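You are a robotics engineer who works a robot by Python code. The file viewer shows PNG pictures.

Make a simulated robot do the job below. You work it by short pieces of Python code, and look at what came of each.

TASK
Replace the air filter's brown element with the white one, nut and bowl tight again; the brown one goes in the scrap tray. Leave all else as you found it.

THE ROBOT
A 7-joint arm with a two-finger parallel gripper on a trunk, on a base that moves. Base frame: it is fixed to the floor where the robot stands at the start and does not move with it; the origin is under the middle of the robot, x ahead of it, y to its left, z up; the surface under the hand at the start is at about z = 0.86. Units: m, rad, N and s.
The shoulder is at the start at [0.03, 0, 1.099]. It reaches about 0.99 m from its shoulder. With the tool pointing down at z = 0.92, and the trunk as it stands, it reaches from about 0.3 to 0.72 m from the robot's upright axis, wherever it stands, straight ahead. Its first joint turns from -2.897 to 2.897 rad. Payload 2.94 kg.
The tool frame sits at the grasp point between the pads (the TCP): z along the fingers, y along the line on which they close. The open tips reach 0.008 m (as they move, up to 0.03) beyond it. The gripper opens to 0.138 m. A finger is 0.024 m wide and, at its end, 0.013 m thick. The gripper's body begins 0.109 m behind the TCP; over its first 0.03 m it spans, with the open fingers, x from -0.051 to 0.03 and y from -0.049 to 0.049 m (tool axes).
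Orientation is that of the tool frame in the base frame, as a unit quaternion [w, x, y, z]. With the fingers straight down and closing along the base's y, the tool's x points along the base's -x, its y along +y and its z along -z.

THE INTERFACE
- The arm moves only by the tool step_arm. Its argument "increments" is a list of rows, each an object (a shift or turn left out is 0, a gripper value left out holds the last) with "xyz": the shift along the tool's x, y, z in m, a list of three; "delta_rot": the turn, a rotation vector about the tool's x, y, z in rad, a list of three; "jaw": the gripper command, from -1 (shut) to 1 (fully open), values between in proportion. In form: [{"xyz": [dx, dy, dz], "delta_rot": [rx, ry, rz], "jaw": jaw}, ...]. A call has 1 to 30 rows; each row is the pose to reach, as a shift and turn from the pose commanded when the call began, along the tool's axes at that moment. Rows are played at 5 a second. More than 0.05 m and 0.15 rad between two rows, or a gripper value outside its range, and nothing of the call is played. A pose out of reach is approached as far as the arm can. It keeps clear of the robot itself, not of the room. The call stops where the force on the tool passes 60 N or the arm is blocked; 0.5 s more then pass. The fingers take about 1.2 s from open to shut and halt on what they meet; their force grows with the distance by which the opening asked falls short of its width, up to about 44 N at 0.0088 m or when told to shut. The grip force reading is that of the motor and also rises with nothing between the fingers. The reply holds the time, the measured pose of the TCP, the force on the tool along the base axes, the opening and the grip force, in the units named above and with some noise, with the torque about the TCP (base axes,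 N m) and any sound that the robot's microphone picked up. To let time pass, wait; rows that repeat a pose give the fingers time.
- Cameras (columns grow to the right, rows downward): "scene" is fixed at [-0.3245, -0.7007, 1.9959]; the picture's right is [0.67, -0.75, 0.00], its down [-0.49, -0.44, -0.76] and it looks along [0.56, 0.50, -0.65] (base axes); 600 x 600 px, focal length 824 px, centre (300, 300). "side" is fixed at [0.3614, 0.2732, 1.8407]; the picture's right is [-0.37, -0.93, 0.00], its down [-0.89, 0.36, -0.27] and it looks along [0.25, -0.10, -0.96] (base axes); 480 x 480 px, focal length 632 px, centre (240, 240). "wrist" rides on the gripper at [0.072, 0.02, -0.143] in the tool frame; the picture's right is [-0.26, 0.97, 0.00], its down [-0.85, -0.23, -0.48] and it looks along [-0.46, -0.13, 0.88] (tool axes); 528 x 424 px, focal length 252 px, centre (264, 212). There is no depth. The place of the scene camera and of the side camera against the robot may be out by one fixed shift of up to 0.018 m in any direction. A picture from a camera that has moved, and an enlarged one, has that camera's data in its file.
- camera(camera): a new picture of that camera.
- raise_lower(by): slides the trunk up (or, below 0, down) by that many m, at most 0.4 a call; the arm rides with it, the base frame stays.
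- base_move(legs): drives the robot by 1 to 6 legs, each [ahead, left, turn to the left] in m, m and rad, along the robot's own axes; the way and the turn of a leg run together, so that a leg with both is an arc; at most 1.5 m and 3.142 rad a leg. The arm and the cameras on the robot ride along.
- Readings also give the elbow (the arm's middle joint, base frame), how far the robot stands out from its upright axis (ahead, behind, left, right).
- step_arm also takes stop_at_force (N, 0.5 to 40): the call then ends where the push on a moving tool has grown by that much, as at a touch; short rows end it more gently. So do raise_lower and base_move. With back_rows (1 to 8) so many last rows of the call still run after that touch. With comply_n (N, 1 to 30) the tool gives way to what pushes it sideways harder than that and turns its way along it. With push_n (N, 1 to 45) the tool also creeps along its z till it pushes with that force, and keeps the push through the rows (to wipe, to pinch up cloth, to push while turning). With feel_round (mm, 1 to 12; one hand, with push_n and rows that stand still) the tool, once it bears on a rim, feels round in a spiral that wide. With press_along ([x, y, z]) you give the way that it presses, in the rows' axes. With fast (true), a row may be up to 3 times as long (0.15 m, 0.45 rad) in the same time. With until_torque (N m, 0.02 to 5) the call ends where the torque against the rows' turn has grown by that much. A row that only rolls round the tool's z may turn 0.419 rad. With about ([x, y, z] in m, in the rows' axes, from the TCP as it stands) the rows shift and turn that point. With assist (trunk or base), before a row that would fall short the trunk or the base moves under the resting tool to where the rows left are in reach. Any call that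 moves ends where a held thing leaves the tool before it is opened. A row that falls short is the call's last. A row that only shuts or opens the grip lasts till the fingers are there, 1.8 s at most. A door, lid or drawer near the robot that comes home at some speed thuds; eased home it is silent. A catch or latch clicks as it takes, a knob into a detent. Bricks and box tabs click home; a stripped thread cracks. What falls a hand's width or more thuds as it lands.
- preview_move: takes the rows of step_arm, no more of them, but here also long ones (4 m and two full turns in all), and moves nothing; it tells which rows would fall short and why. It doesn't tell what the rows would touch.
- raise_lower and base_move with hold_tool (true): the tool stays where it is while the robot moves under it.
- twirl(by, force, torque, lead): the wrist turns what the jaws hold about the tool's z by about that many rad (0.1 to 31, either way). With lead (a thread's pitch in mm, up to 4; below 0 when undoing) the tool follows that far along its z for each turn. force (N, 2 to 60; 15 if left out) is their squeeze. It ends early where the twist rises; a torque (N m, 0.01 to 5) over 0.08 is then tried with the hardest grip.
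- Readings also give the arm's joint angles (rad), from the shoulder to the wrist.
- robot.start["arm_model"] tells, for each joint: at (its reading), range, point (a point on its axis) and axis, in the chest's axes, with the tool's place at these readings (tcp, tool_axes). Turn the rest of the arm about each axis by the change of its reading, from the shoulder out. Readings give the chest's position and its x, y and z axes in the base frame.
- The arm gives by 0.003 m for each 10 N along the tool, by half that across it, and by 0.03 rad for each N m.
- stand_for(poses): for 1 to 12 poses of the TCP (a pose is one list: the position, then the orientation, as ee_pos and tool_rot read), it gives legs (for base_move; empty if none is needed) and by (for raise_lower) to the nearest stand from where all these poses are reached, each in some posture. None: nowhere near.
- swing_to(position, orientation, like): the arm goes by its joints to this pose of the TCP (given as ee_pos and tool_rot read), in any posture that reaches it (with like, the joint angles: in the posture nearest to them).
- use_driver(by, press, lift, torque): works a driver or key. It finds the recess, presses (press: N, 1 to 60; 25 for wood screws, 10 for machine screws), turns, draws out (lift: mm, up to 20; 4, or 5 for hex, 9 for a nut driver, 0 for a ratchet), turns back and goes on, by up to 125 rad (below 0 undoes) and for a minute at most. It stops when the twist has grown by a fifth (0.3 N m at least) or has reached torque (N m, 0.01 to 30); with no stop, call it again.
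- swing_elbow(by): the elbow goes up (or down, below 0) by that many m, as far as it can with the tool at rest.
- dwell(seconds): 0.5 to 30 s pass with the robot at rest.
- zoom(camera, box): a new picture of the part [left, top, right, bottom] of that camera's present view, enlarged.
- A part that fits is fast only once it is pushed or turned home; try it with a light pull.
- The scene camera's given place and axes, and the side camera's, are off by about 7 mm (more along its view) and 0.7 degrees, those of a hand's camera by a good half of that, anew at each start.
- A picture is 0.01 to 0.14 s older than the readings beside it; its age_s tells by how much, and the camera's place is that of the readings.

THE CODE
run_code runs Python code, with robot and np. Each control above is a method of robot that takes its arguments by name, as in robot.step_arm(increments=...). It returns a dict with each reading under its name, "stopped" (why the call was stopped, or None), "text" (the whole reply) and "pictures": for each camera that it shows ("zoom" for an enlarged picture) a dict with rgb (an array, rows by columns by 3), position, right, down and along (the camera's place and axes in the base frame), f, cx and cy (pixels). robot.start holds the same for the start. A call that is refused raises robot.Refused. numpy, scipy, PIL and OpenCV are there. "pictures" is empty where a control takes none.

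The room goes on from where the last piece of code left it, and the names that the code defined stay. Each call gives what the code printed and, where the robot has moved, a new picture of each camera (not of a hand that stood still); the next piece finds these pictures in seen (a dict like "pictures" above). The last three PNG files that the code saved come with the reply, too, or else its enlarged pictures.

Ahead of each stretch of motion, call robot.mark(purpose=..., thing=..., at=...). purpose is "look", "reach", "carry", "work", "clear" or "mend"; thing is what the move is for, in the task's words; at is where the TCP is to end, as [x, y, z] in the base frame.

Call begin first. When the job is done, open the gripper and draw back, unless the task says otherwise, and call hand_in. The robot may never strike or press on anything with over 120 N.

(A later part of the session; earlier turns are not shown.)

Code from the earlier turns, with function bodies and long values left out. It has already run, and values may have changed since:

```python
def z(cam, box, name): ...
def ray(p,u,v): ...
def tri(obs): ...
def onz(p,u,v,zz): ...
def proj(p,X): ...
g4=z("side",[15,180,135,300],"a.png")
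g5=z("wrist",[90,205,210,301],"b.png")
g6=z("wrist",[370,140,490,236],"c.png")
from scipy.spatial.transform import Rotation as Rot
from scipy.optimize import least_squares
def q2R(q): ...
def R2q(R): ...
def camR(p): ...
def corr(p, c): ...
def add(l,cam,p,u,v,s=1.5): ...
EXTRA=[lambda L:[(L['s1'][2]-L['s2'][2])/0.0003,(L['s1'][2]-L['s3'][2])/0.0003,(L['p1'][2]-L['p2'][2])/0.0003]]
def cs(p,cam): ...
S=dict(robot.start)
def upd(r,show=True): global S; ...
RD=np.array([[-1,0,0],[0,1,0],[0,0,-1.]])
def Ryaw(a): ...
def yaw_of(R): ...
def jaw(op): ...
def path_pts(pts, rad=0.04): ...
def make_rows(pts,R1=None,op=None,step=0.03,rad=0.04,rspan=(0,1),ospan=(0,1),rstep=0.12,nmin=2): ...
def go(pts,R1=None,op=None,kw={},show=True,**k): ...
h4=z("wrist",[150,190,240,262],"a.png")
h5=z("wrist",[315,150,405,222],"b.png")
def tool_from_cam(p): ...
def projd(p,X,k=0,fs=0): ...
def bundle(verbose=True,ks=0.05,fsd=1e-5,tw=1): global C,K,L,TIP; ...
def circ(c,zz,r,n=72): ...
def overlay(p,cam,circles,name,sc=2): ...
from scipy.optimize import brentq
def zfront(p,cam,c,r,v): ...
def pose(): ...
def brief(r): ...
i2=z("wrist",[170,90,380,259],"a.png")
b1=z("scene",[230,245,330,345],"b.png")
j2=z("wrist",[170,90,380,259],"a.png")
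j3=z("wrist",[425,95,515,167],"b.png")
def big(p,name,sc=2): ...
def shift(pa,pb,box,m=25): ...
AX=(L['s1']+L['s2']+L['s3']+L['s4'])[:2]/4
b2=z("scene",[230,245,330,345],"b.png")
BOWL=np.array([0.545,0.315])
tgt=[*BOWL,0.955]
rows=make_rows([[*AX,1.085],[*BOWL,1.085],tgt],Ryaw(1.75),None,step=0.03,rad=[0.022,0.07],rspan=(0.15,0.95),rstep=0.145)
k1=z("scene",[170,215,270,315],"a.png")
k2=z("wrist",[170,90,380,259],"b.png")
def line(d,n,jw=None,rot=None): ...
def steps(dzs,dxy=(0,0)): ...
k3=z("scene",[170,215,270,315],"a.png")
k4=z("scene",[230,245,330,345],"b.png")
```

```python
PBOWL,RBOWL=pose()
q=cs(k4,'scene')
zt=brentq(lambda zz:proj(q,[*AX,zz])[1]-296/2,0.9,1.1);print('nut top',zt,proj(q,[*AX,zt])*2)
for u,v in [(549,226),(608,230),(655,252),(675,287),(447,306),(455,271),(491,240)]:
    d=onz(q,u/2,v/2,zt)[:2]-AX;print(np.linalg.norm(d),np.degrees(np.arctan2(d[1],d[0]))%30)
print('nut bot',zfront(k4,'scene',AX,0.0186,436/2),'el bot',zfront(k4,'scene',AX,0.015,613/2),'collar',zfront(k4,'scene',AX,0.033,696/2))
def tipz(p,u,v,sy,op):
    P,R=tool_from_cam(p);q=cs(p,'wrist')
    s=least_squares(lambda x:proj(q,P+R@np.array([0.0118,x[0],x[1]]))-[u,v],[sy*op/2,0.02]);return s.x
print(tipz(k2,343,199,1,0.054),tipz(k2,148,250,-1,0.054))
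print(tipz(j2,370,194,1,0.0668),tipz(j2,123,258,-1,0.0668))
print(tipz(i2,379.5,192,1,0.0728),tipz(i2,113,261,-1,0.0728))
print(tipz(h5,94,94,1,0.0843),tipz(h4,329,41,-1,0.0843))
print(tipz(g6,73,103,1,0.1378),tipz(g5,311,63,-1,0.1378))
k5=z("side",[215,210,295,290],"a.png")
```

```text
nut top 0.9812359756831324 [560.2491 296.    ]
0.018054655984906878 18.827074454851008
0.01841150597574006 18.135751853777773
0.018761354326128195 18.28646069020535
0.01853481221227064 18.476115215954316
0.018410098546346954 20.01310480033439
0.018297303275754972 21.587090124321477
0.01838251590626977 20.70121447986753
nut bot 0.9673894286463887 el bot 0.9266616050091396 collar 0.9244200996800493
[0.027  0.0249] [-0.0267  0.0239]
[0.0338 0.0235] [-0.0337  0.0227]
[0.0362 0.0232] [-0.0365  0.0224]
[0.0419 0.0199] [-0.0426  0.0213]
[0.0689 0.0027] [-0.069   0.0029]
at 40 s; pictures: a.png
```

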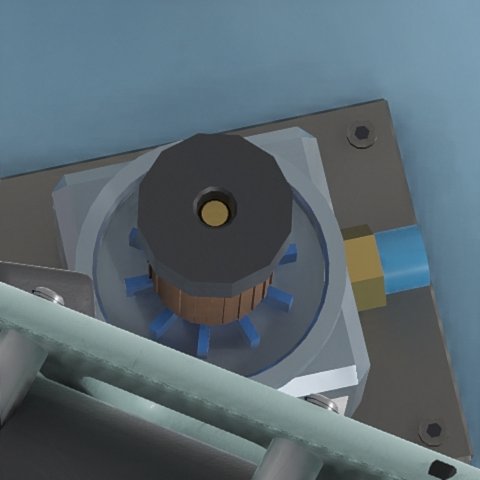

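```python
robot.mark(purpose="clear",thing="bowl",at=[0.546,0.315,1.02])
upd(robot.step_arm(increments=[{'jaw':jaw(0.074)}]),False);brief(S)
k6=z("scene",[170,215,270,315],"c.png");print('bowl moved',shift(k3,k6,(255,232,300,290)))
k7=z("wrist",[170,90,380,259],"c.png")
tgt=[float(AX[0]),float(AX[1]),0.9945]
rows=make_rows([[*PBOWL[:2],1.05],[*AX,1.05],tgt],Ryaw(0.077),0.056,step=0.03,rad=[0.05,0.035],rspan=(0.1,0.92),ospan=(0.45,1),rstep=0.145)
rows.append(rows[-1])
robot.mark(purpose="reach",thing="nut",at=tgt)
upd(robot.step_arm(increments=rows[:-1]));print(pose())
m1=z("scene",[230,235,330,335],"a.png")
m2=z("wrist",[170,90,380,259],"b.png");big(m2,'b.png')
for n in ['rod','s1','s2','s3','s4']: print(n,2*proj(cs(m2,'wrist'),L[n]))
```

```text
{'stopped': None, 'clock': 40.9, 'ee_pos': [0.5471, 0.3151, 0.928], 'wrist_force': [-0.7, -0.2, 0.5], 'mean force': [-0.03, 0.01, 0.16], 'torque': [-0.01, -0.03, -0.01], 'opening': 0.074, 'grasp_force': 0.0} yaw 1.751
bowl moved (-0.25, 0.0, 0.9876608848571777)
clock: 45.2
ee_pos: [0.5769, 0.1759, 0.993]
tool_rot: [0.0, -0.036, 0.999, 0.002]
wrist_force: [0.4, 0.3, 0.0]
torque: [0.04, 0.04, 0.02]
opening: 0.0562
grasp_force: 0.1
joint angles: [-0.316, 0.627, -0.007, 1.346, 0.007, 1.168, 0.236]
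elbow: [0.2588, 0.0736, 1.3705]
joints allow a turn about the tool's z of: [3.316, -3.665]
trunk travel left (down, up): [-0.319, 0.134]
robot x, y, heading: [0.0002, 0.0006, -0.004]
stands out: [0.629, 0.283, 0.283, 0.283]
chest position: [-0.0004, 0.0001, 1.0989]
chest axes: [[1.0, 0.0, -0.0001], [0.0, 1.0, 0.0], [0.0001, 0.0, 1.0]]
(array([0.576 , 0.1769, 0.9926]), array([[-0.9973, -0.0732,  0.0009],
       [-0.0732,  0.9973,  0.004 ],
       [-0.0011,  0.0039, -1.    ]]))
rod [503.5215 558.3894]
s1 [220.4564 126.6029]
s2 [756.842 108.077]
s3 [267.0532 519.98  ]
s4 [730.051  506.0495]
at 45 s; pictures: scene, wrist, side, c.png, a.png, b.png
```

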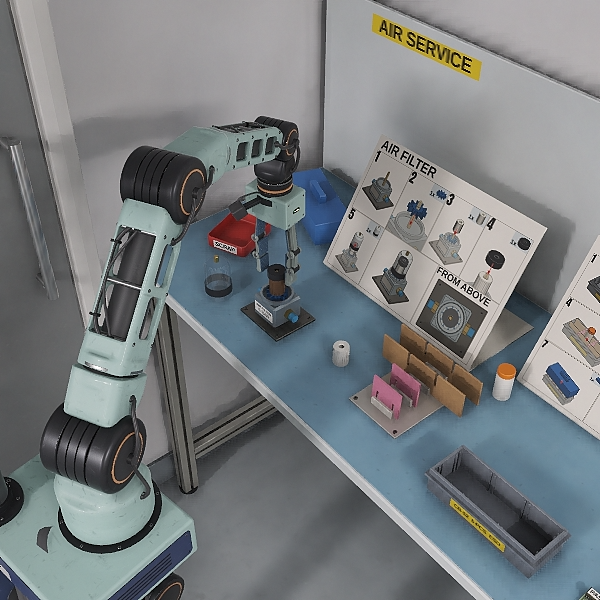

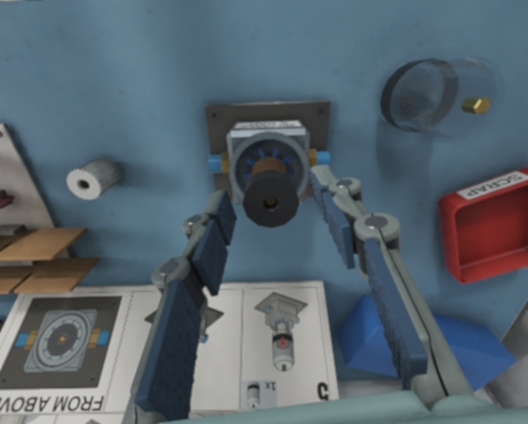

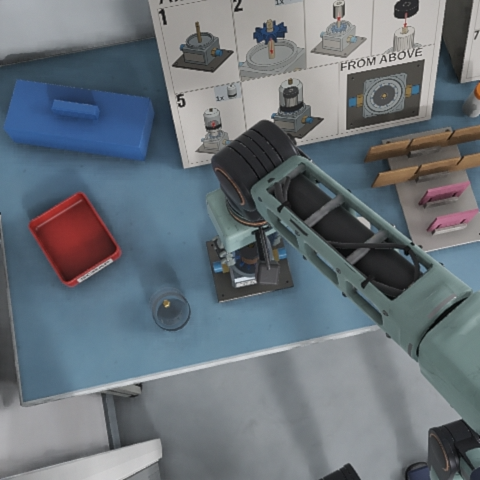

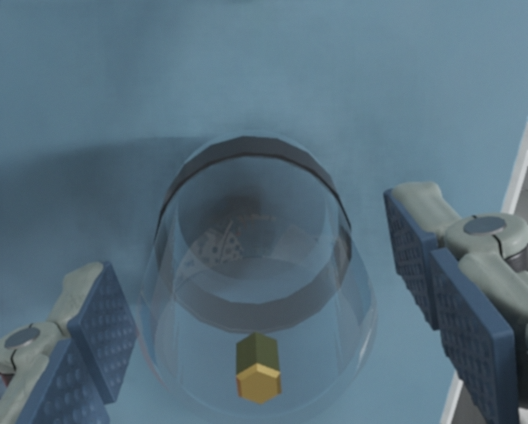

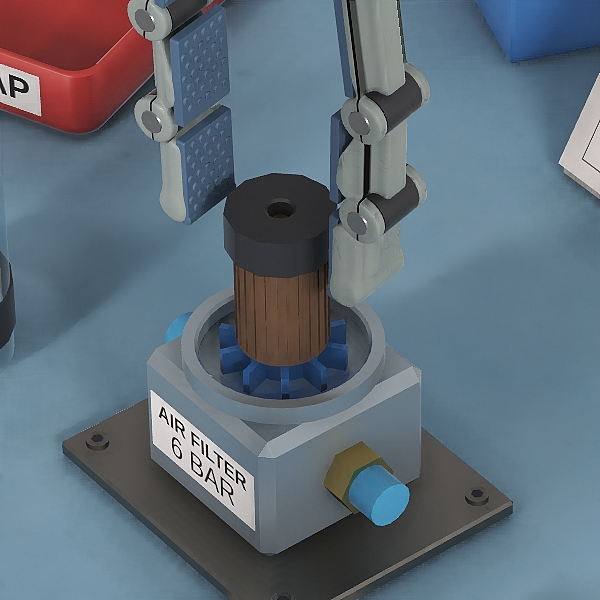

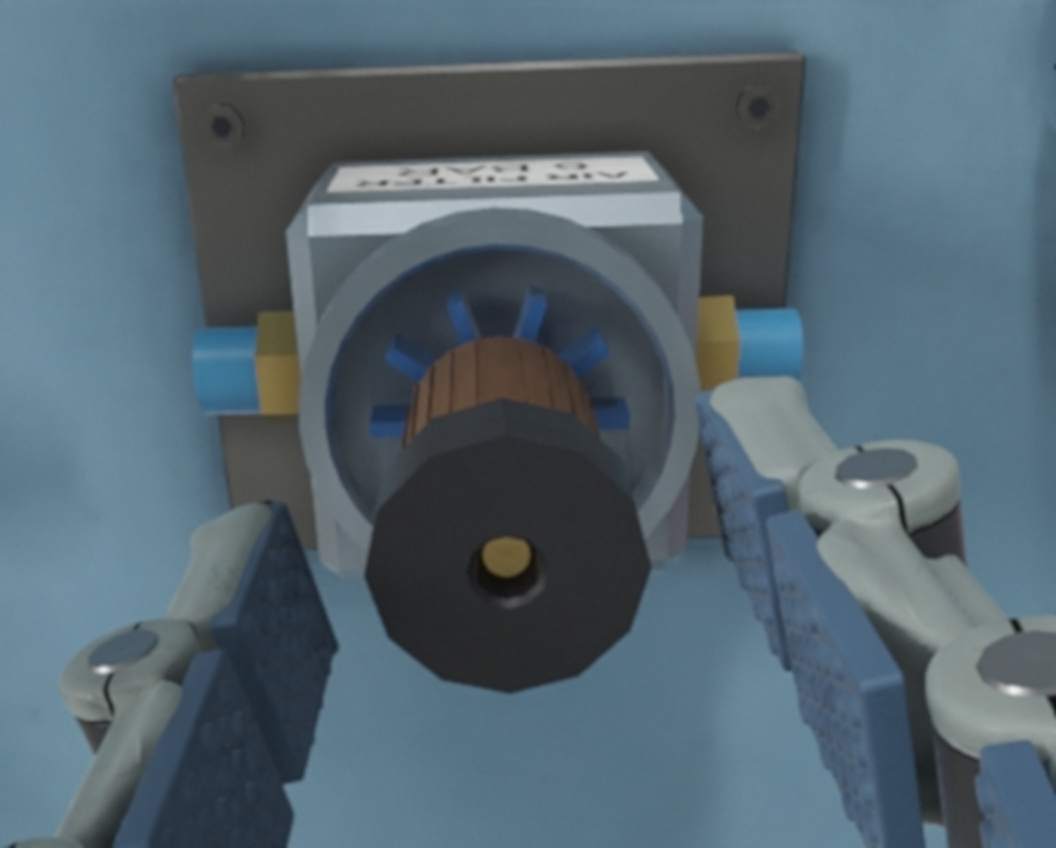

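```python
sb=z("side",[130,270,210,350],"c.png")
robot.mark(purpose="work",thing="nut",at=[float(AX[0]),float(AX[1]),0.996])
r=upd(robot.twirl(by=-6.28,force=20,torque=1.0,lead=-1.25));print(pose())
m3=z("scene",[230,235,330,335],"a.png")
print(shift(m1,m3,(255,190,310,225)),shift(m1,m3,(245,255,315,290)))
m4=z("wrist",[170,90,380,259],"b.png")
```

```text
clock: 57.0
ee_pos: [0.5767, 0.1763, 0.9964]
tool_rot: [0.001, 0.999, 0.04, 0.0]
wrist_force: [0.0, 0.8, 0.2]
mean force: [-0.24, 0.11, -1.57]
torque: [-0.02, 0.0, 0.0]
opening: 0.0537
grasp_force: 0.1
joint angles: [0.091, 0.71, 0.663, 1.342, -0.44, 1.237, -2.621]
elbow: [0.2836, -0.0004, 1.3551]
trunk travel left (down, up): [-0.319, 0.134]
robot x, y, heading: [0.0002, 0.0006, -0.004]
stands out: [0.674, 0.283, 0.283, 0.283]
chest position: [-0.0005, 0.0001, 1.0989]
chest axes: [[1.0, 0.0, 0.0], [0.0, 1.0, 0.0], [0.0, 0.0, 1.0]]
fingers rolled: -6.283
strokes: 3
(array([0.5767, 0.1771, 0.9968]), array([[ 0.9968,  0.0794, -0.0011],
       [ 0.0794, -0.9968, -0.0034],
       [-0.0014,  0.0033, -1.    ]]))
(0.0, -3.0, 0.9305763840675354) (0.0, -3.0, 0.9338854551315308)
at 57 s; pictures: scene, wrist, side, c.png, a.png, b.png
```

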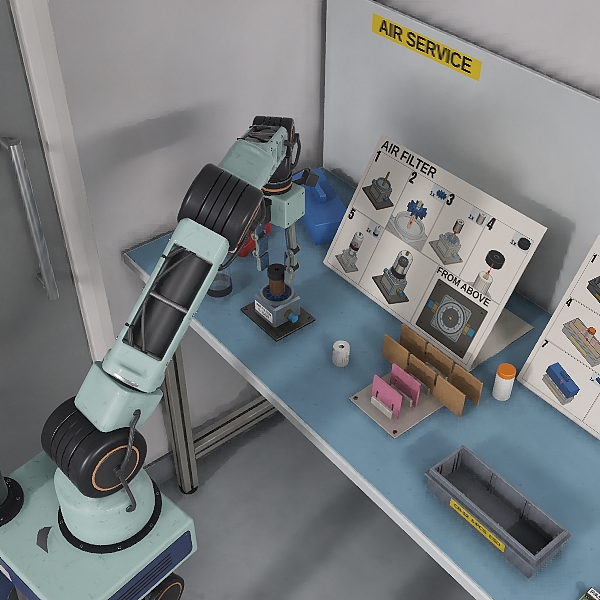

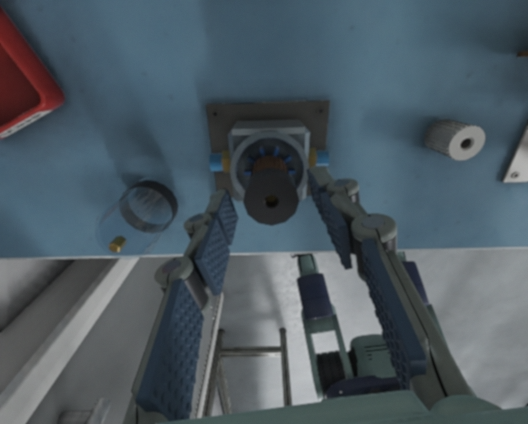

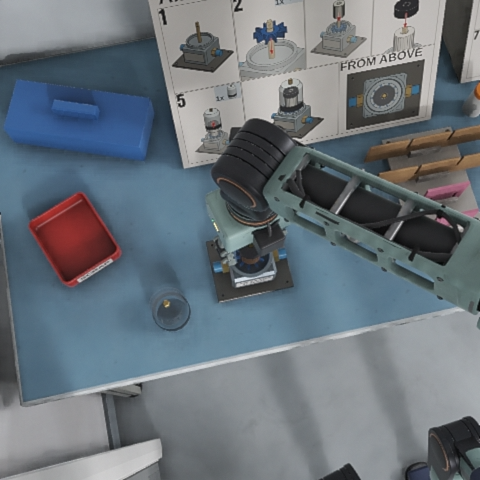

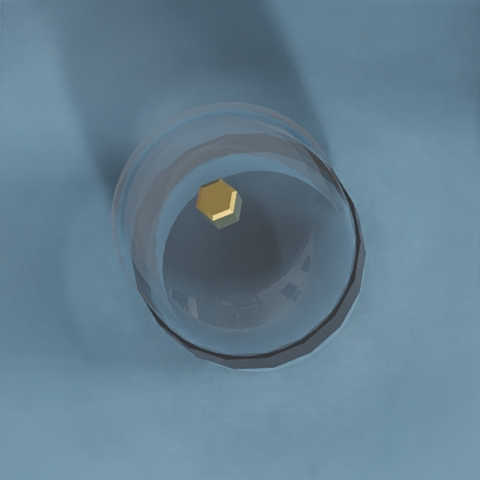

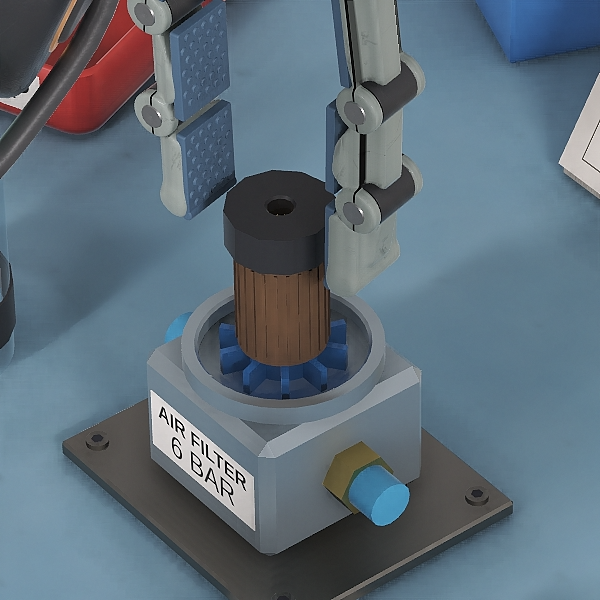

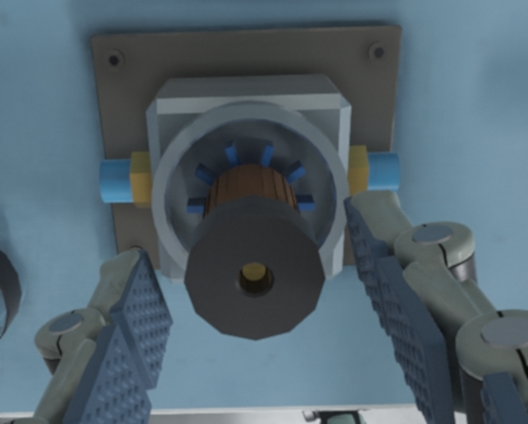

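```python
robot.mark(purpose="work",thing="nut",at=[float(AX[0]),float(AX[1]),1.004])
r=upd(robot.twirl(by=-25.5,force=20,torque=0.5,lead=-1.25));print(pose())
m5=z("scene",[230,235,330,335],"a.png")
print(shift(m1,m5,(255,190,310,225),40))
m6=z("wrist",[170,90,380,259],"b.png");big(m6,'b.png')
```

```text
clock: 87.5
ee_pos: [0.577, 0.1767, 1.0058]
tool_rot: [-0.007, 0.991, 0.13, 0.006]
wrist_force: [-0.3, 0.1, -1.0]
torque: [-0.02, 0.01, -0.02]
opening: 0.0356
grasp_force: 43.8
joint angles: [0.127, 0.707, 0.712, 1.346, -0.457, 1.241, -2.798]
elbow: [0.2835, -0.0085, 1.3576]
trunk travel left (down, up): [-0.319, 0.134]
robot x, y, heading: [0.0002, 0.0006, -0.004]
stands out: [0.674, 0.283, 0.283, 0.283]
chest position: [-0.0005, 0.0001, 1.0989]
chest axes: [[1.0, 0.0, 0.0], [0.0, 1.0, 0.0], [0.0, 0.0, 1.0]]
fingers rolled: -12.741
strokes: 5
stopped: it has come off its thread and is still held
(array([0.5771, 0.1765, 1.0051]), array([[ 0.9663,  0.2574,  0.0097],
       [ 0.2573, -0.9663,  0.0106],
       [ 0.0122, -0.0078, -0.9999]]))
(0.75, -20.75, 0.9409800171852112)
at 88 s; pictures: scene, wrist, side, a.png, b.png
```

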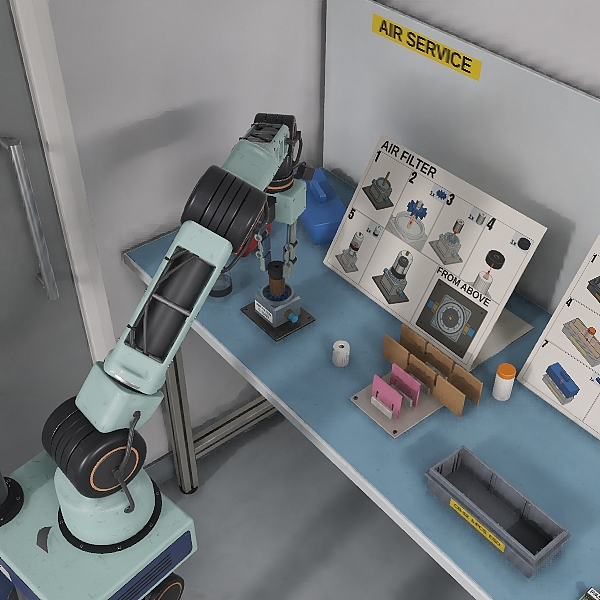

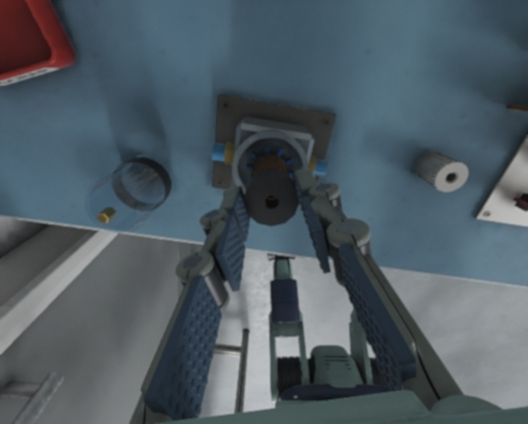

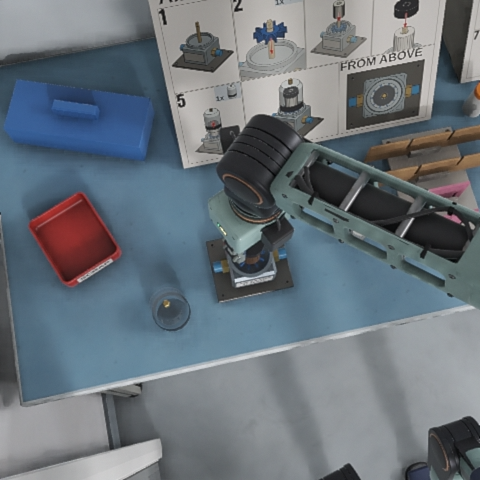

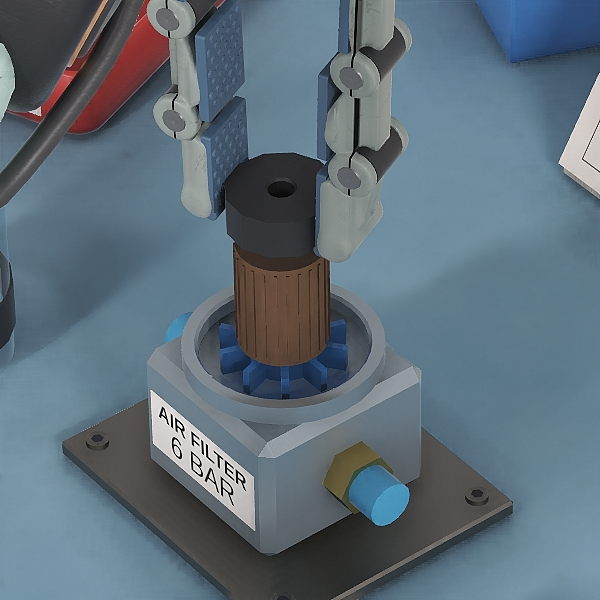

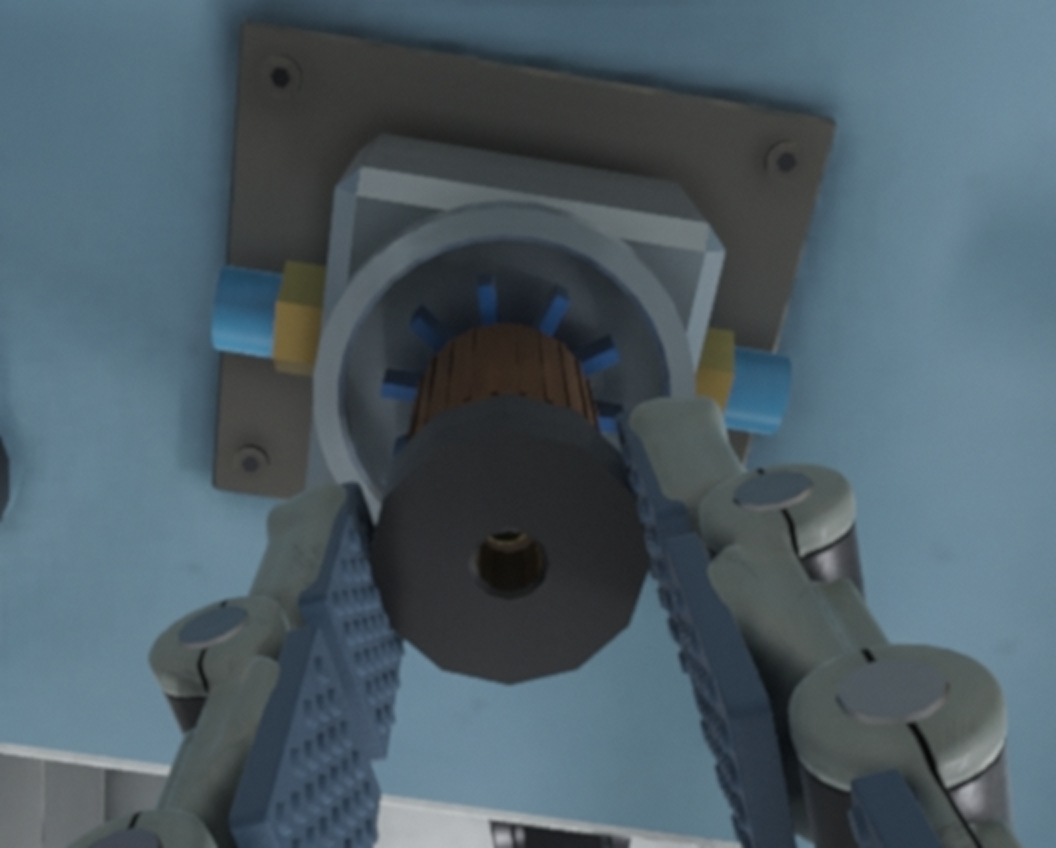

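```python
NUT=np.array([0.492,0.068])
tgt=[*NUT,0.908]
rows=make_rows([[*AX,1.045],[*NUT,1.035],tgt],Ryaw(1.7),None,step=0.03,rad=[0.022,0.08],rspan=(0.12,0.95),rstep=0.145)
print(len(rows),robot.preview_move(increments=rows)['text'])
robot.mark(purpose="carry",thing="nut",at=[0.492,0.068,0.892])
upd(robot.step_arm(increments=rows),False);brief(S);print(pose())
n1=z("wrist",[170,90,380,259],"b.png");print('in hand',shift(m6,n1,(195,215,320,335)))
if S['stopped'] is None and S['opening']>0.033:
    r=upd(robot.step_arm(increments=steps([.004,.008,.011,.013,.015,.017,.019,.021,.023,.025]),stop_at_force=4))
PNUT,RNUT=pose();print(PNUT,RNUT)
n2=z("wrist",[170,90,380,259],"b.png");print('in hand',shift(m6,n2,(195,215,320,335)))
n3=z("scene",[240,290,340,390],"a.png")
```

```text
20 every row is in reach
{'stopped': None, 'clock': 92.0, 'ee_pos': [0.4932, 0.0679, 0.9067], 'wrist_force': [-0.2, -0.8, -1.3], 'torque': [-0.03, 0.03, 0.0], 'opening': 0.0356, 'grasp_force': 43.9} yaw 1.702
(array([0.4914, 0.0659, 0.9072]), array([[ 0.133 , -0.9911, -0.0079],
       [-0.9911, -0.1331,  0.0039],
       [-0.005 ,  0.0073, -1.    ]]))
in hand (0.25, 2.0, 0.7298589944839478)
clock: 94.1
ee_pos: [0.4923, 0.0677, 0.8924]
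tool_rot: [-0.001, 0.752, -0.659, -0.004]
wrist_force: [0.1, -0.2, 0.5]
torque: [-0.01, -0.02, -0.01]
opening: 0.0356
grasp_force: 43.5
joint angles: [0.136, 0.532, 0.346, 1.887, -0.243, 0.768, -1.361]
elbow: [0.2412, -0.0154, 1.3953]
joints allow a turn about the tool's z of: [5.411, -2.269]
trunk travel left (down, up): [-0.319, 0.134]
robot x, y, heading: [0.0002, 0.0006, -0.004]
stands out: [0.544, 0.283, 0.283, 0.283]
chest position: [-0.0005, 0.0001, 1.0988]
chest axes: [[1.0, 0.0, 0.0001], [0.0, 1.0, 0.0], [-0.0001, 0.0, 1.0]]
stopped in row 8: the force on the tool changed by as much as was asked; the commanded pose now lies on the row's line, as far along as the tool got
[0.4911 0.0669 0.8914] [[ 0.1316 -0.9913 -0.0064]
 [-0.9913 -0.1316  0.0055]
 [-0.0062  0.0056 -1.    ]]
in hand (-0.25, 1.5, 0.7881817817687988)
at 94 s; pictures: scene, wrist, side, b.png, a.png
```

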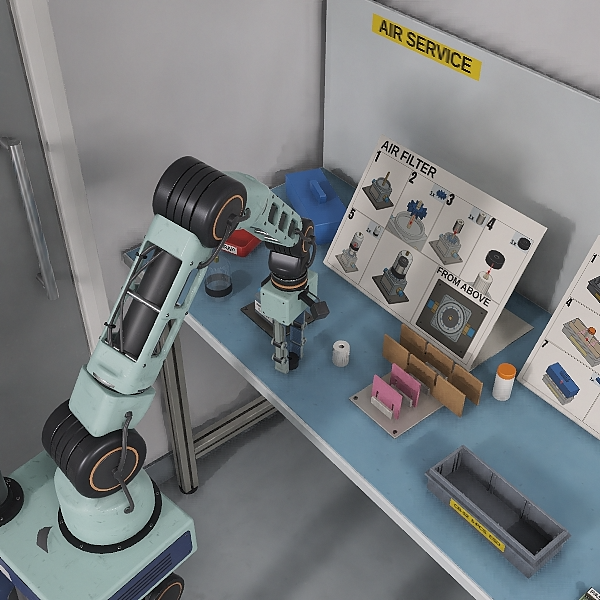

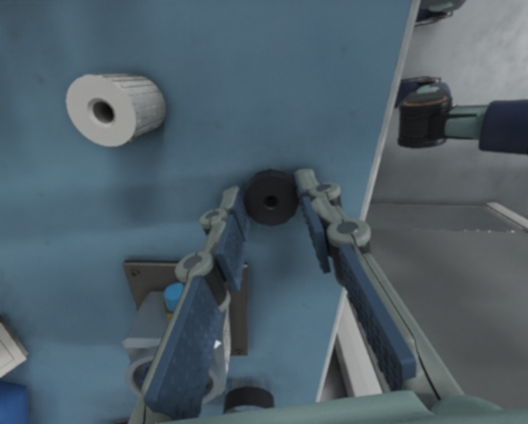

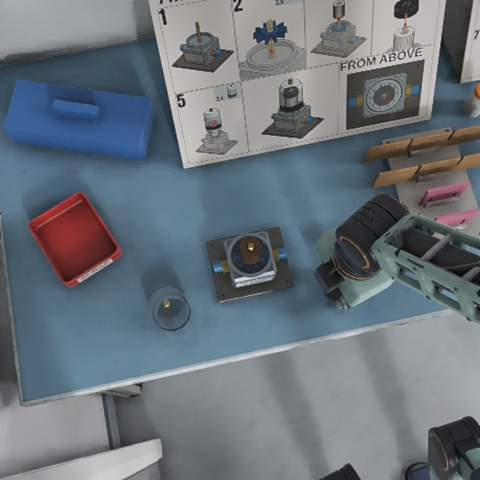

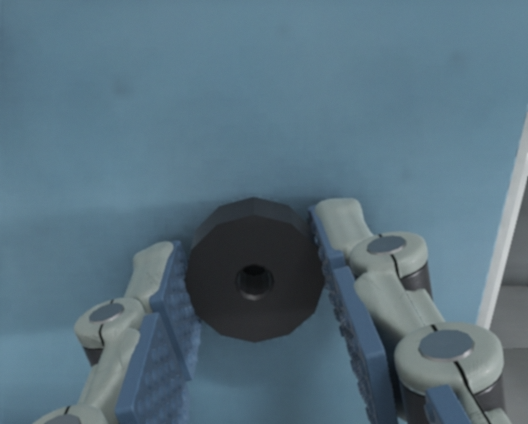

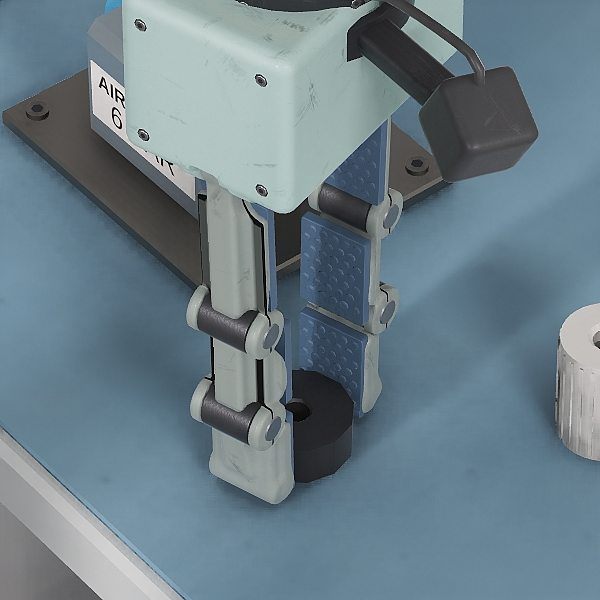

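```python
n4=z("wrist",[55,60,175,156],"a.png");print(proj(cs(n4,'wrist'),L['white']))
n5=z("side",[215,210,295,290],"b.png")
zr=L['lTL'][2]+0.006
TR=np.array([onz(cs(g4,'side'),u,v,zr) for u,v in [(268,42),(48,172),(203,422),(424,282)]]);print(TR,TR.mean(0))
def Rtilt(yaw,t): return Rot.from_rotvec([0,0,yaw]).as_matrix()@Rot.from_rotvec([0,-t,0]).as_matrix()@RD
print(Rtilt(0.55,0.3)[:,2])
P,R=pose()
def row_to(X,R1): return {'xyz':(R.T@(np.array(X)-P)).tolist(),'delta_rot':Rot.from_matrix(R.T@R1).as_rotvec().tolist()}
for t in (0.0,0.25,0.35,0.45,0.55):
    Rt=Rtilt(0.55,t);c=np.array([0.702,0.411,0.894]);X=c-0.014*Rt[:,2]
    print(t,robot.preview_move(increments=[row_to([*NUT,1.04],Ryaw(1.2)),row_to([*AX,1.03],Rt),row_to([X[0]-0.01,X[1]-0.01,1.0],Rt),row_to(X,Rt)])['text'])
```

```text
[208.9028 218.8175]
[[0.7782 0.3809 0.8915]
 [0.7581 0.477  0.8915]
 [0.6411 0.4503 0.8915]
 [0.6625 0.3548 0.8915]] [0.71   0.4157 0.8915]
[ 0.2519  0.1545 -0.9553]
0.0 would fall short: row 3, 4 (row 3: the arm is stretched; short by 0.102 m and 0.0 rad; no clear posture reaches the last pose from here; it does with the base 0.2 m ahead and 0.0 to the left; it does with the tool turned by [0.279, -0.454, 0.0] rad about the base axes; with assist the robot looks for a place from which the rows are in reach)
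0.25 would fall short: row 3, 4 (row 3: the arm is stretched; short by 0.013 m and 0.0 rad; no clear posture reaches the last pose from here; it does with the base 0.1 m ahead and 0.0 to the left; it does with the tool turned by [0.14, -0.227, 0.0] rad about the base axes; with assist the robot looks for a place from which the rows are in reach)
0.35 every row is in reach
0.45 every row is in reach
0.55 every row is in reach
at 94 s; pictures: scene, wrist, side, a.png, b.png
```

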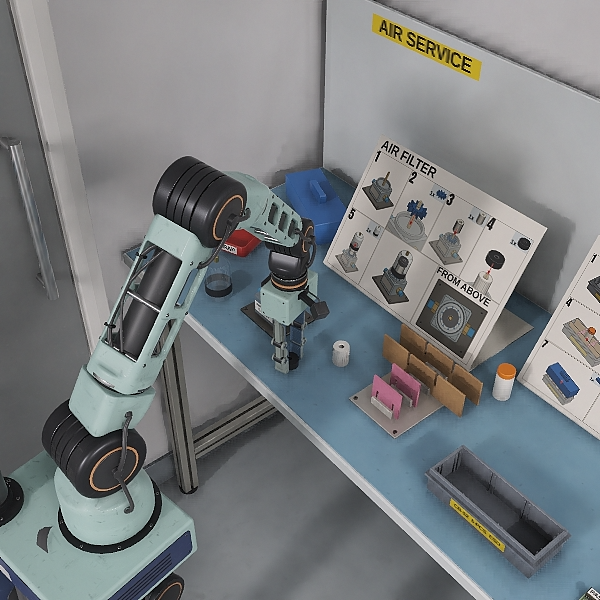

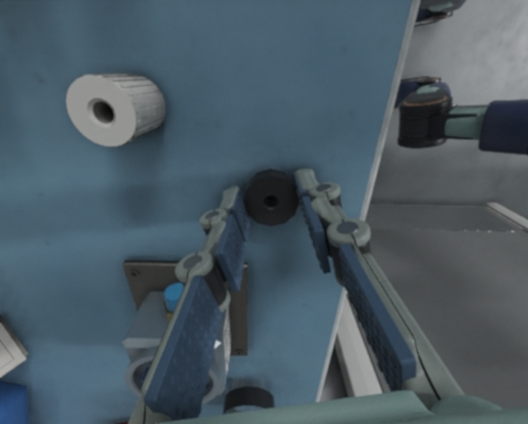

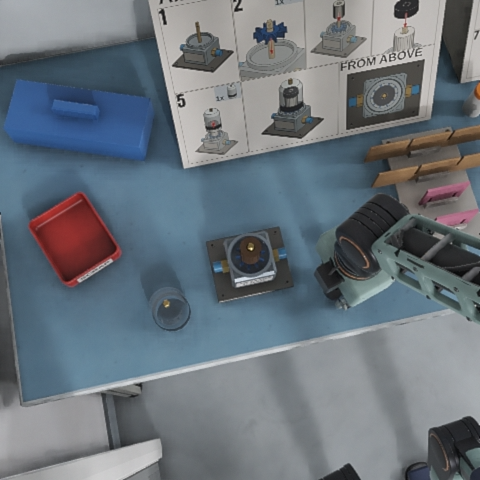

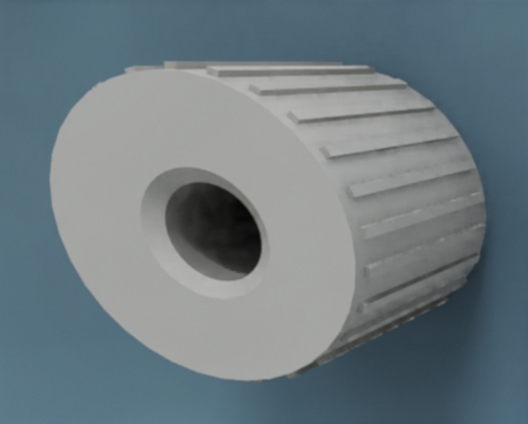

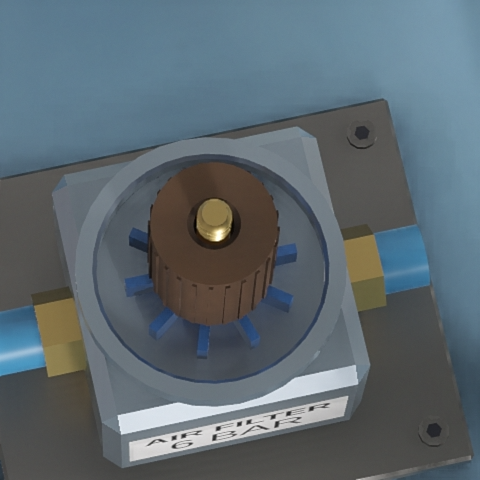

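```python
robot.mark(purpose="clear",thing="nut",at=[0.491,0.067,1.0])
upd(robot.step_arm(increments=[{'jaw':jaw(0.054)}]),False);brief(S)
n6=z("wrist",[170,90,380,259],"c.png")
RT=Rtilt(0.55,0.42)
tgt=np.array([*AX,0.956])-0.012*RT[:,2]
rows=make_rows([[*PNUT[:2],1.045],[tgt[0]-0.008,tgt[1]-0.005,1.045],tgt],RT,None,step=0.035,rad=[0.06,0.04],rspan=(0.15,0.9),rstep=0.145)
print(len(rows),robot.preview_move(increments=rows)['text'])
robot.mark(purpose="reach",thing="brown element",at=tgt.tolist())
upd(robot.step_arm(increments=rows));print(tgt,pose())
o1=z("scene",[230,235,330,335],"a.png")
o2=z("wrist",[170,90,380,259],"b.png")
```

```text
{'stopped': None, 'clock': 94.9, 'ee_pos': [0.4923, 0.0677, 0.8924], 'wrist_force': [0.2, 0.3, 0.5], 'mean force': [0.21, -0.18, 0.06], 'torque': [0.01, 0.03, -0.03], 'opening': 0.0535, 'grasp_force': 0.1} yaw 1.702
16 every row is in reach
clock: 98.5
ee_pos: [0.5719, 0.1746, 0.9661]
tool_rot: [0.203, -0.266, 0.941, 0.054]
wrist_force: [0.8, -0.3, 0.2]
torque: [0.02, -0.01, -0.02]
opening: 0.0535
grasp_force: 0.1
joint angles: [-0.056, 0.415, 0.246, 1.876, 0.03, 0.452, -0.311]
elbow: [0.206, 0.0175, 1.4191]
joints allow a turn about the tool's z of: [4.189, -3.665]
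trunk travel left (down, up): [-0.319, 0.134]
robot x, y, heading: [0.0002, 0.0006, -0.004]
stands out: [0.612, 0.283, 0.283, 0.283]
chest position: [-0.0005, 0.0001, 1.0989]
chest axes: [[1.0, 0.0, 0.0], [0.0, 1.0, 0.0], [0.0, 0.0, 1.0]]
[0.5719 0.1733 0.967 ] (array([0.5711, 0.1756, 0.9666]), array([[-0.7755, -0.5231,  0.3535],
       [-0.4786,  0.8523,  0.2112],
       [-0.4118, -0.0055, -0.9113]]))
at 99 s; pictures: scene, wrist, side, c.png, a.png, b.png
```

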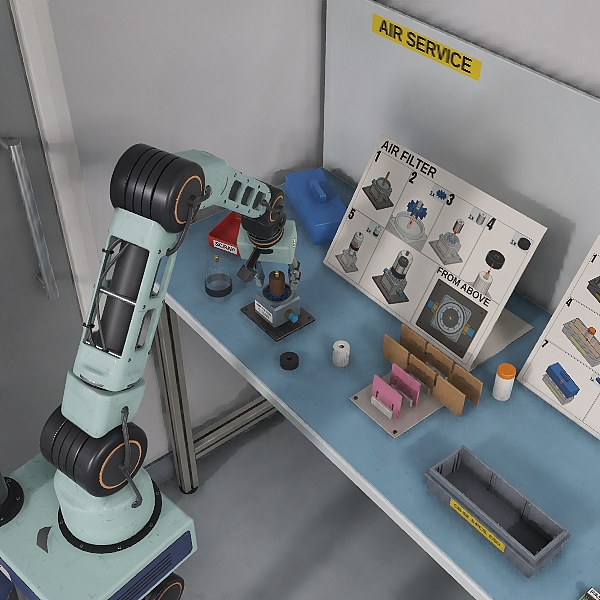

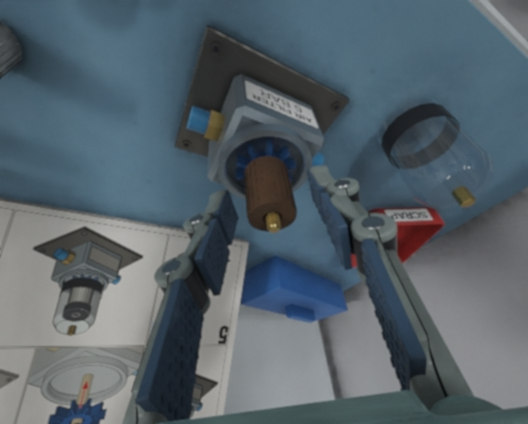

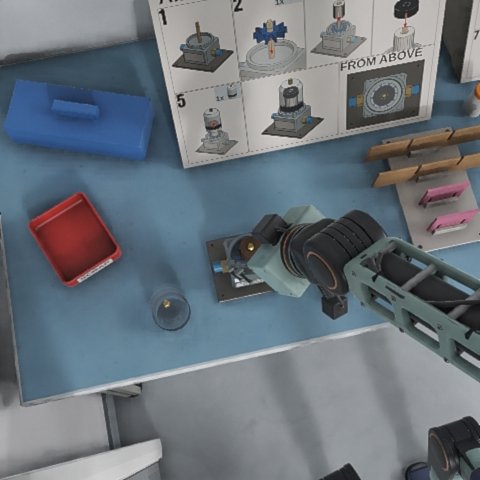

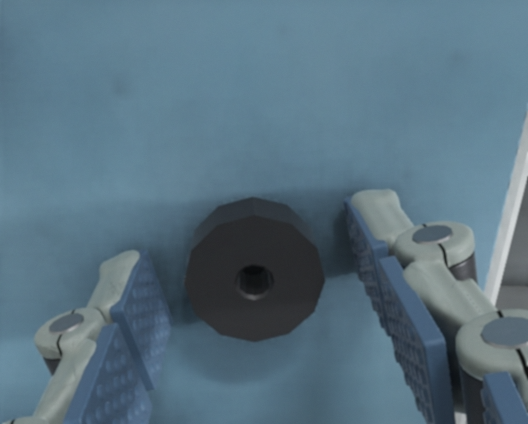

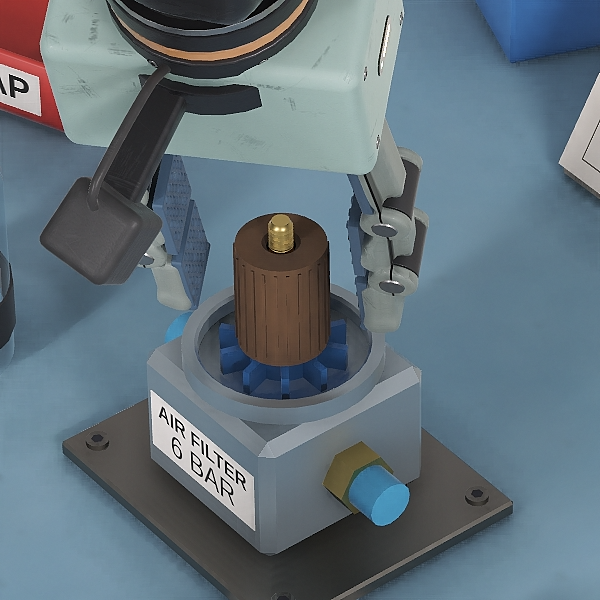

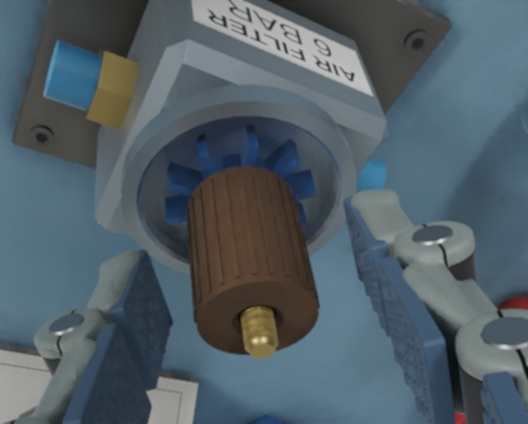

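```python
print('rod',proj(cs(o2,'wrist'),L['rod']),proj(cs(o1,'scene'),L['rod']),proj(cs(o2,'wrist'),L['s2']),proj(cs(o2,'wrist'),L['s3']))
on=z("scene",[260,310,360,410],"c.png")
P,R=pose();dy=-0.0016
upd(robot.step_arm(increments=[{'xyz':[0,dy,0],'jaw':jaw(0.04)},{'xyz':[0,dy,0],'jaw':jaw(0.0255)}]),False);brief(S)
if 0.026<S['opening']<0.033 and S['grasp_force']>8:
    P,R=pose();PBR=P.copy()
    robot.mark(purpose="carry",thing="brown element",at=[0.697,0.408,0.906])
    go([P+[0,0,0.068]],step=0.016);print(pose())
o3=z("scene",[230,235,330,335],"a.png")
o4=z("wrist",[170,90,380,259],"b.png")
```

```text
rod [256.9448 355.4525] [279.5854 216.7496] [412.2664  43.2603] [ 37.7691 136.5606]
{'stopped': None, 'clock': 99.4, 'ee_pos': [0.5728, 0.1725, 0.9668], 'wrist_force': [-1.6, 1.8, -0.1], 'torque': [0.03, 0.0, -0.03], 'opening': 0.0295, 'grasp_force': 17.1} yaw 0.551
clock: 101.1
ee_pos: [0.5728, 0.1739, 1.0352]
tool_rot: [0.203, -0.266, 0.941, 0.054]
wrist_force: [0.1, 0.3, 0.0]
torque: [0.0, 0.0, -0.01]
opening: 0.0292
grasp_force: 16.1
joint angles: [-0.038, 0.319, 0.26, 1.794, 0.047, 0.627, -0.312]
elbow: [0.1723, 0.0133, 1.4325]
joints allow a turn about the tool's z of: [4.014, -3.491]
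trunk travel left (down, up): [-0.319, 0.134]
robot x, y, heading: [0.0002, 0.0006, -0.004]
stands out: [0.607, 0.283, 0.283, 0.283]
chest position: [-0.0004, 0.0001, 1.0989]
chest axes: [[1.0, 0.0, -0.0001], [0.0, 1.0, 0.0], [0.0001, 0.0, 1.0]]
(array([0.5724, 0.174 , 1.0349]), array([[-0.7757, -0.5225,  0.3539],
       [-0.4771,  0.8527,  0.213 ],
       [-0.4131, -0.0036, -0.9107]]))
at 101 s; pictures: scene, wrist, side, c.png, a.png, b.png
```

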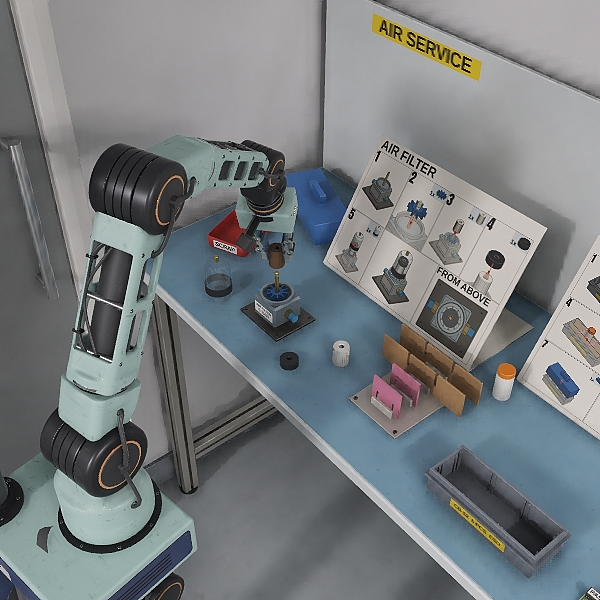

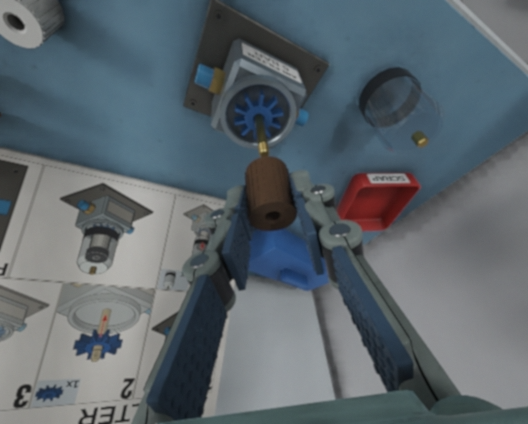

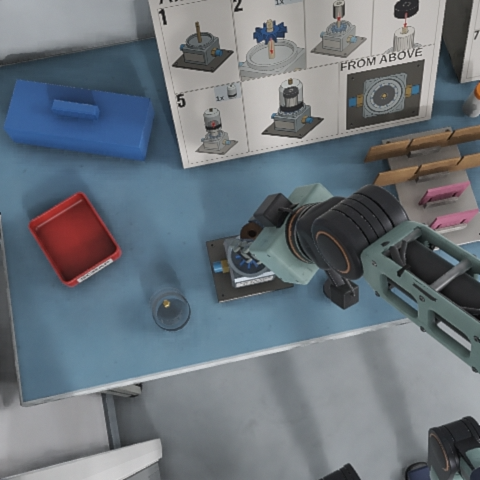

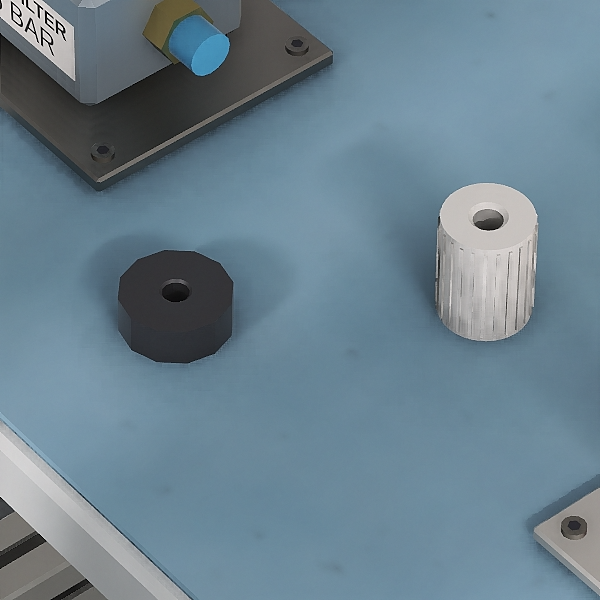

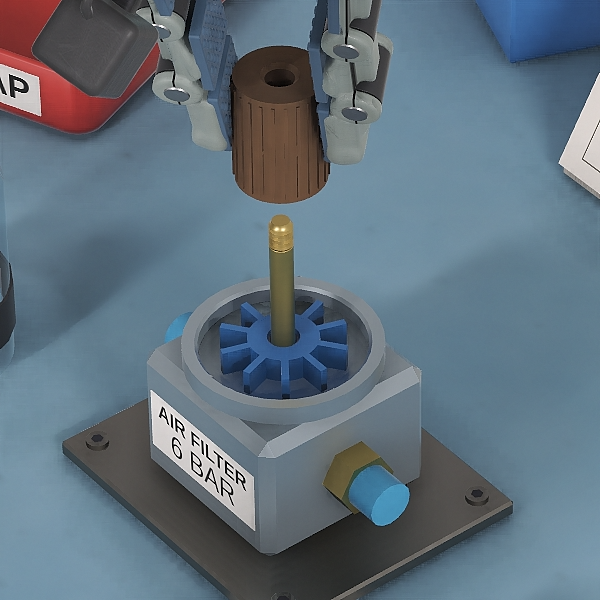

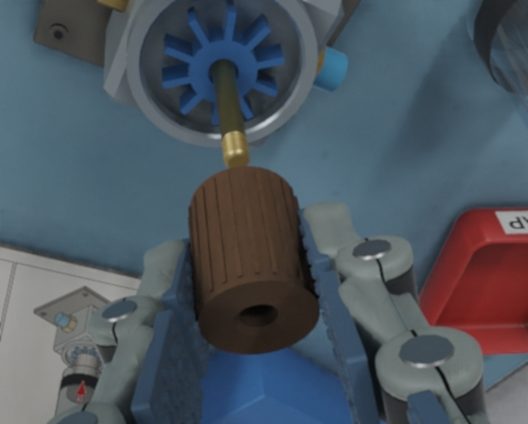

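```python
tgt=np.array([0.697,0.408,0.921])
rows=make_rows([[0.692,0.404,1.015],tgt],RT,None,step=0.04,rad=0.06)
print(len(rows),robot.preview_move(increments=rows)['text'])
upd(robot.step_arm(increments=rows),False);brief(S);print(pose())
if S['stopped'] is None:
    upd(robot.step_arm(increments=steps([.004,.008,.011,.013,.015,.017,.019,.021,.023,.025]),stop_at_force=4))
print(pose())
p1=z("scene",[190,185,290,285],"a.png")
p2=z("side",[15,180,135,300],"b.png")
```

```text
12 every row is in reach
{'stopped': None, 'clock': 104.0, 'ee_pos': [0.6989, 0.4066, 0.9194], 'wrist_force': [-0.1, -0.3, -0.9], 'torque': [-0.02, -0.01, 0.02], 'opening': 0.0292, 'grasp_force': 16.9} yaw 0.548
(array([0.6967, 0.4068, 0.9193]), array([[-0.7765, -0.5242,  0.3497],
       [-0.4788,  0.8516,  0.2134],
       [-0.4097, -0.0017, -0.9122]]))
clock: 106.0
ee_pos: [0.6975, 0.4073, 0.9052]
tool_rot: [0.203, -0.265, 0.941, 0.055]
wrist_force: [0.3, 0.1, 0.7]
torque: [0.0, 0.01, 0.02]
opening: 0.0292
grasp_force: 16.7
joint angles: [-0.49, 1.065, 0.138, 0.867, -0.162, 0.796, 0.072]
elbow: [0.3217, 0.1597, 1.2455]
joints allow a turn about the tool's z of: [3.316, -3.316]
trunk travel left (down, up): [-0.319, 0.134]
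robot x, y, heading: [0.0002, 0.0006, -0.004]
stands out: [0.732, 0.283, 0.441, 0.283]
chest position: [-0.0006, 0.0001, 1.0988]
chest axes: [[1.0, 0.0, 0.0001], [0.0, 1.0, 0.0], [-0.0001, 0.0, 1.0]]
stopped in row 8: the force on the tool changed by as much as was asked; the commanded pose now lies on the row's line, as far along as the tool got
(array([0.6974, 0.4069, 0.9044]), array([[-0.7777, -0.5225,  0.3495],
       [-0.4767,  0.8526,  0.214 ],
       [-0.4098, -0.0002, -0.9122]]))
at 106 s; pictures: scene, wrist, side, a.png, b.png
```

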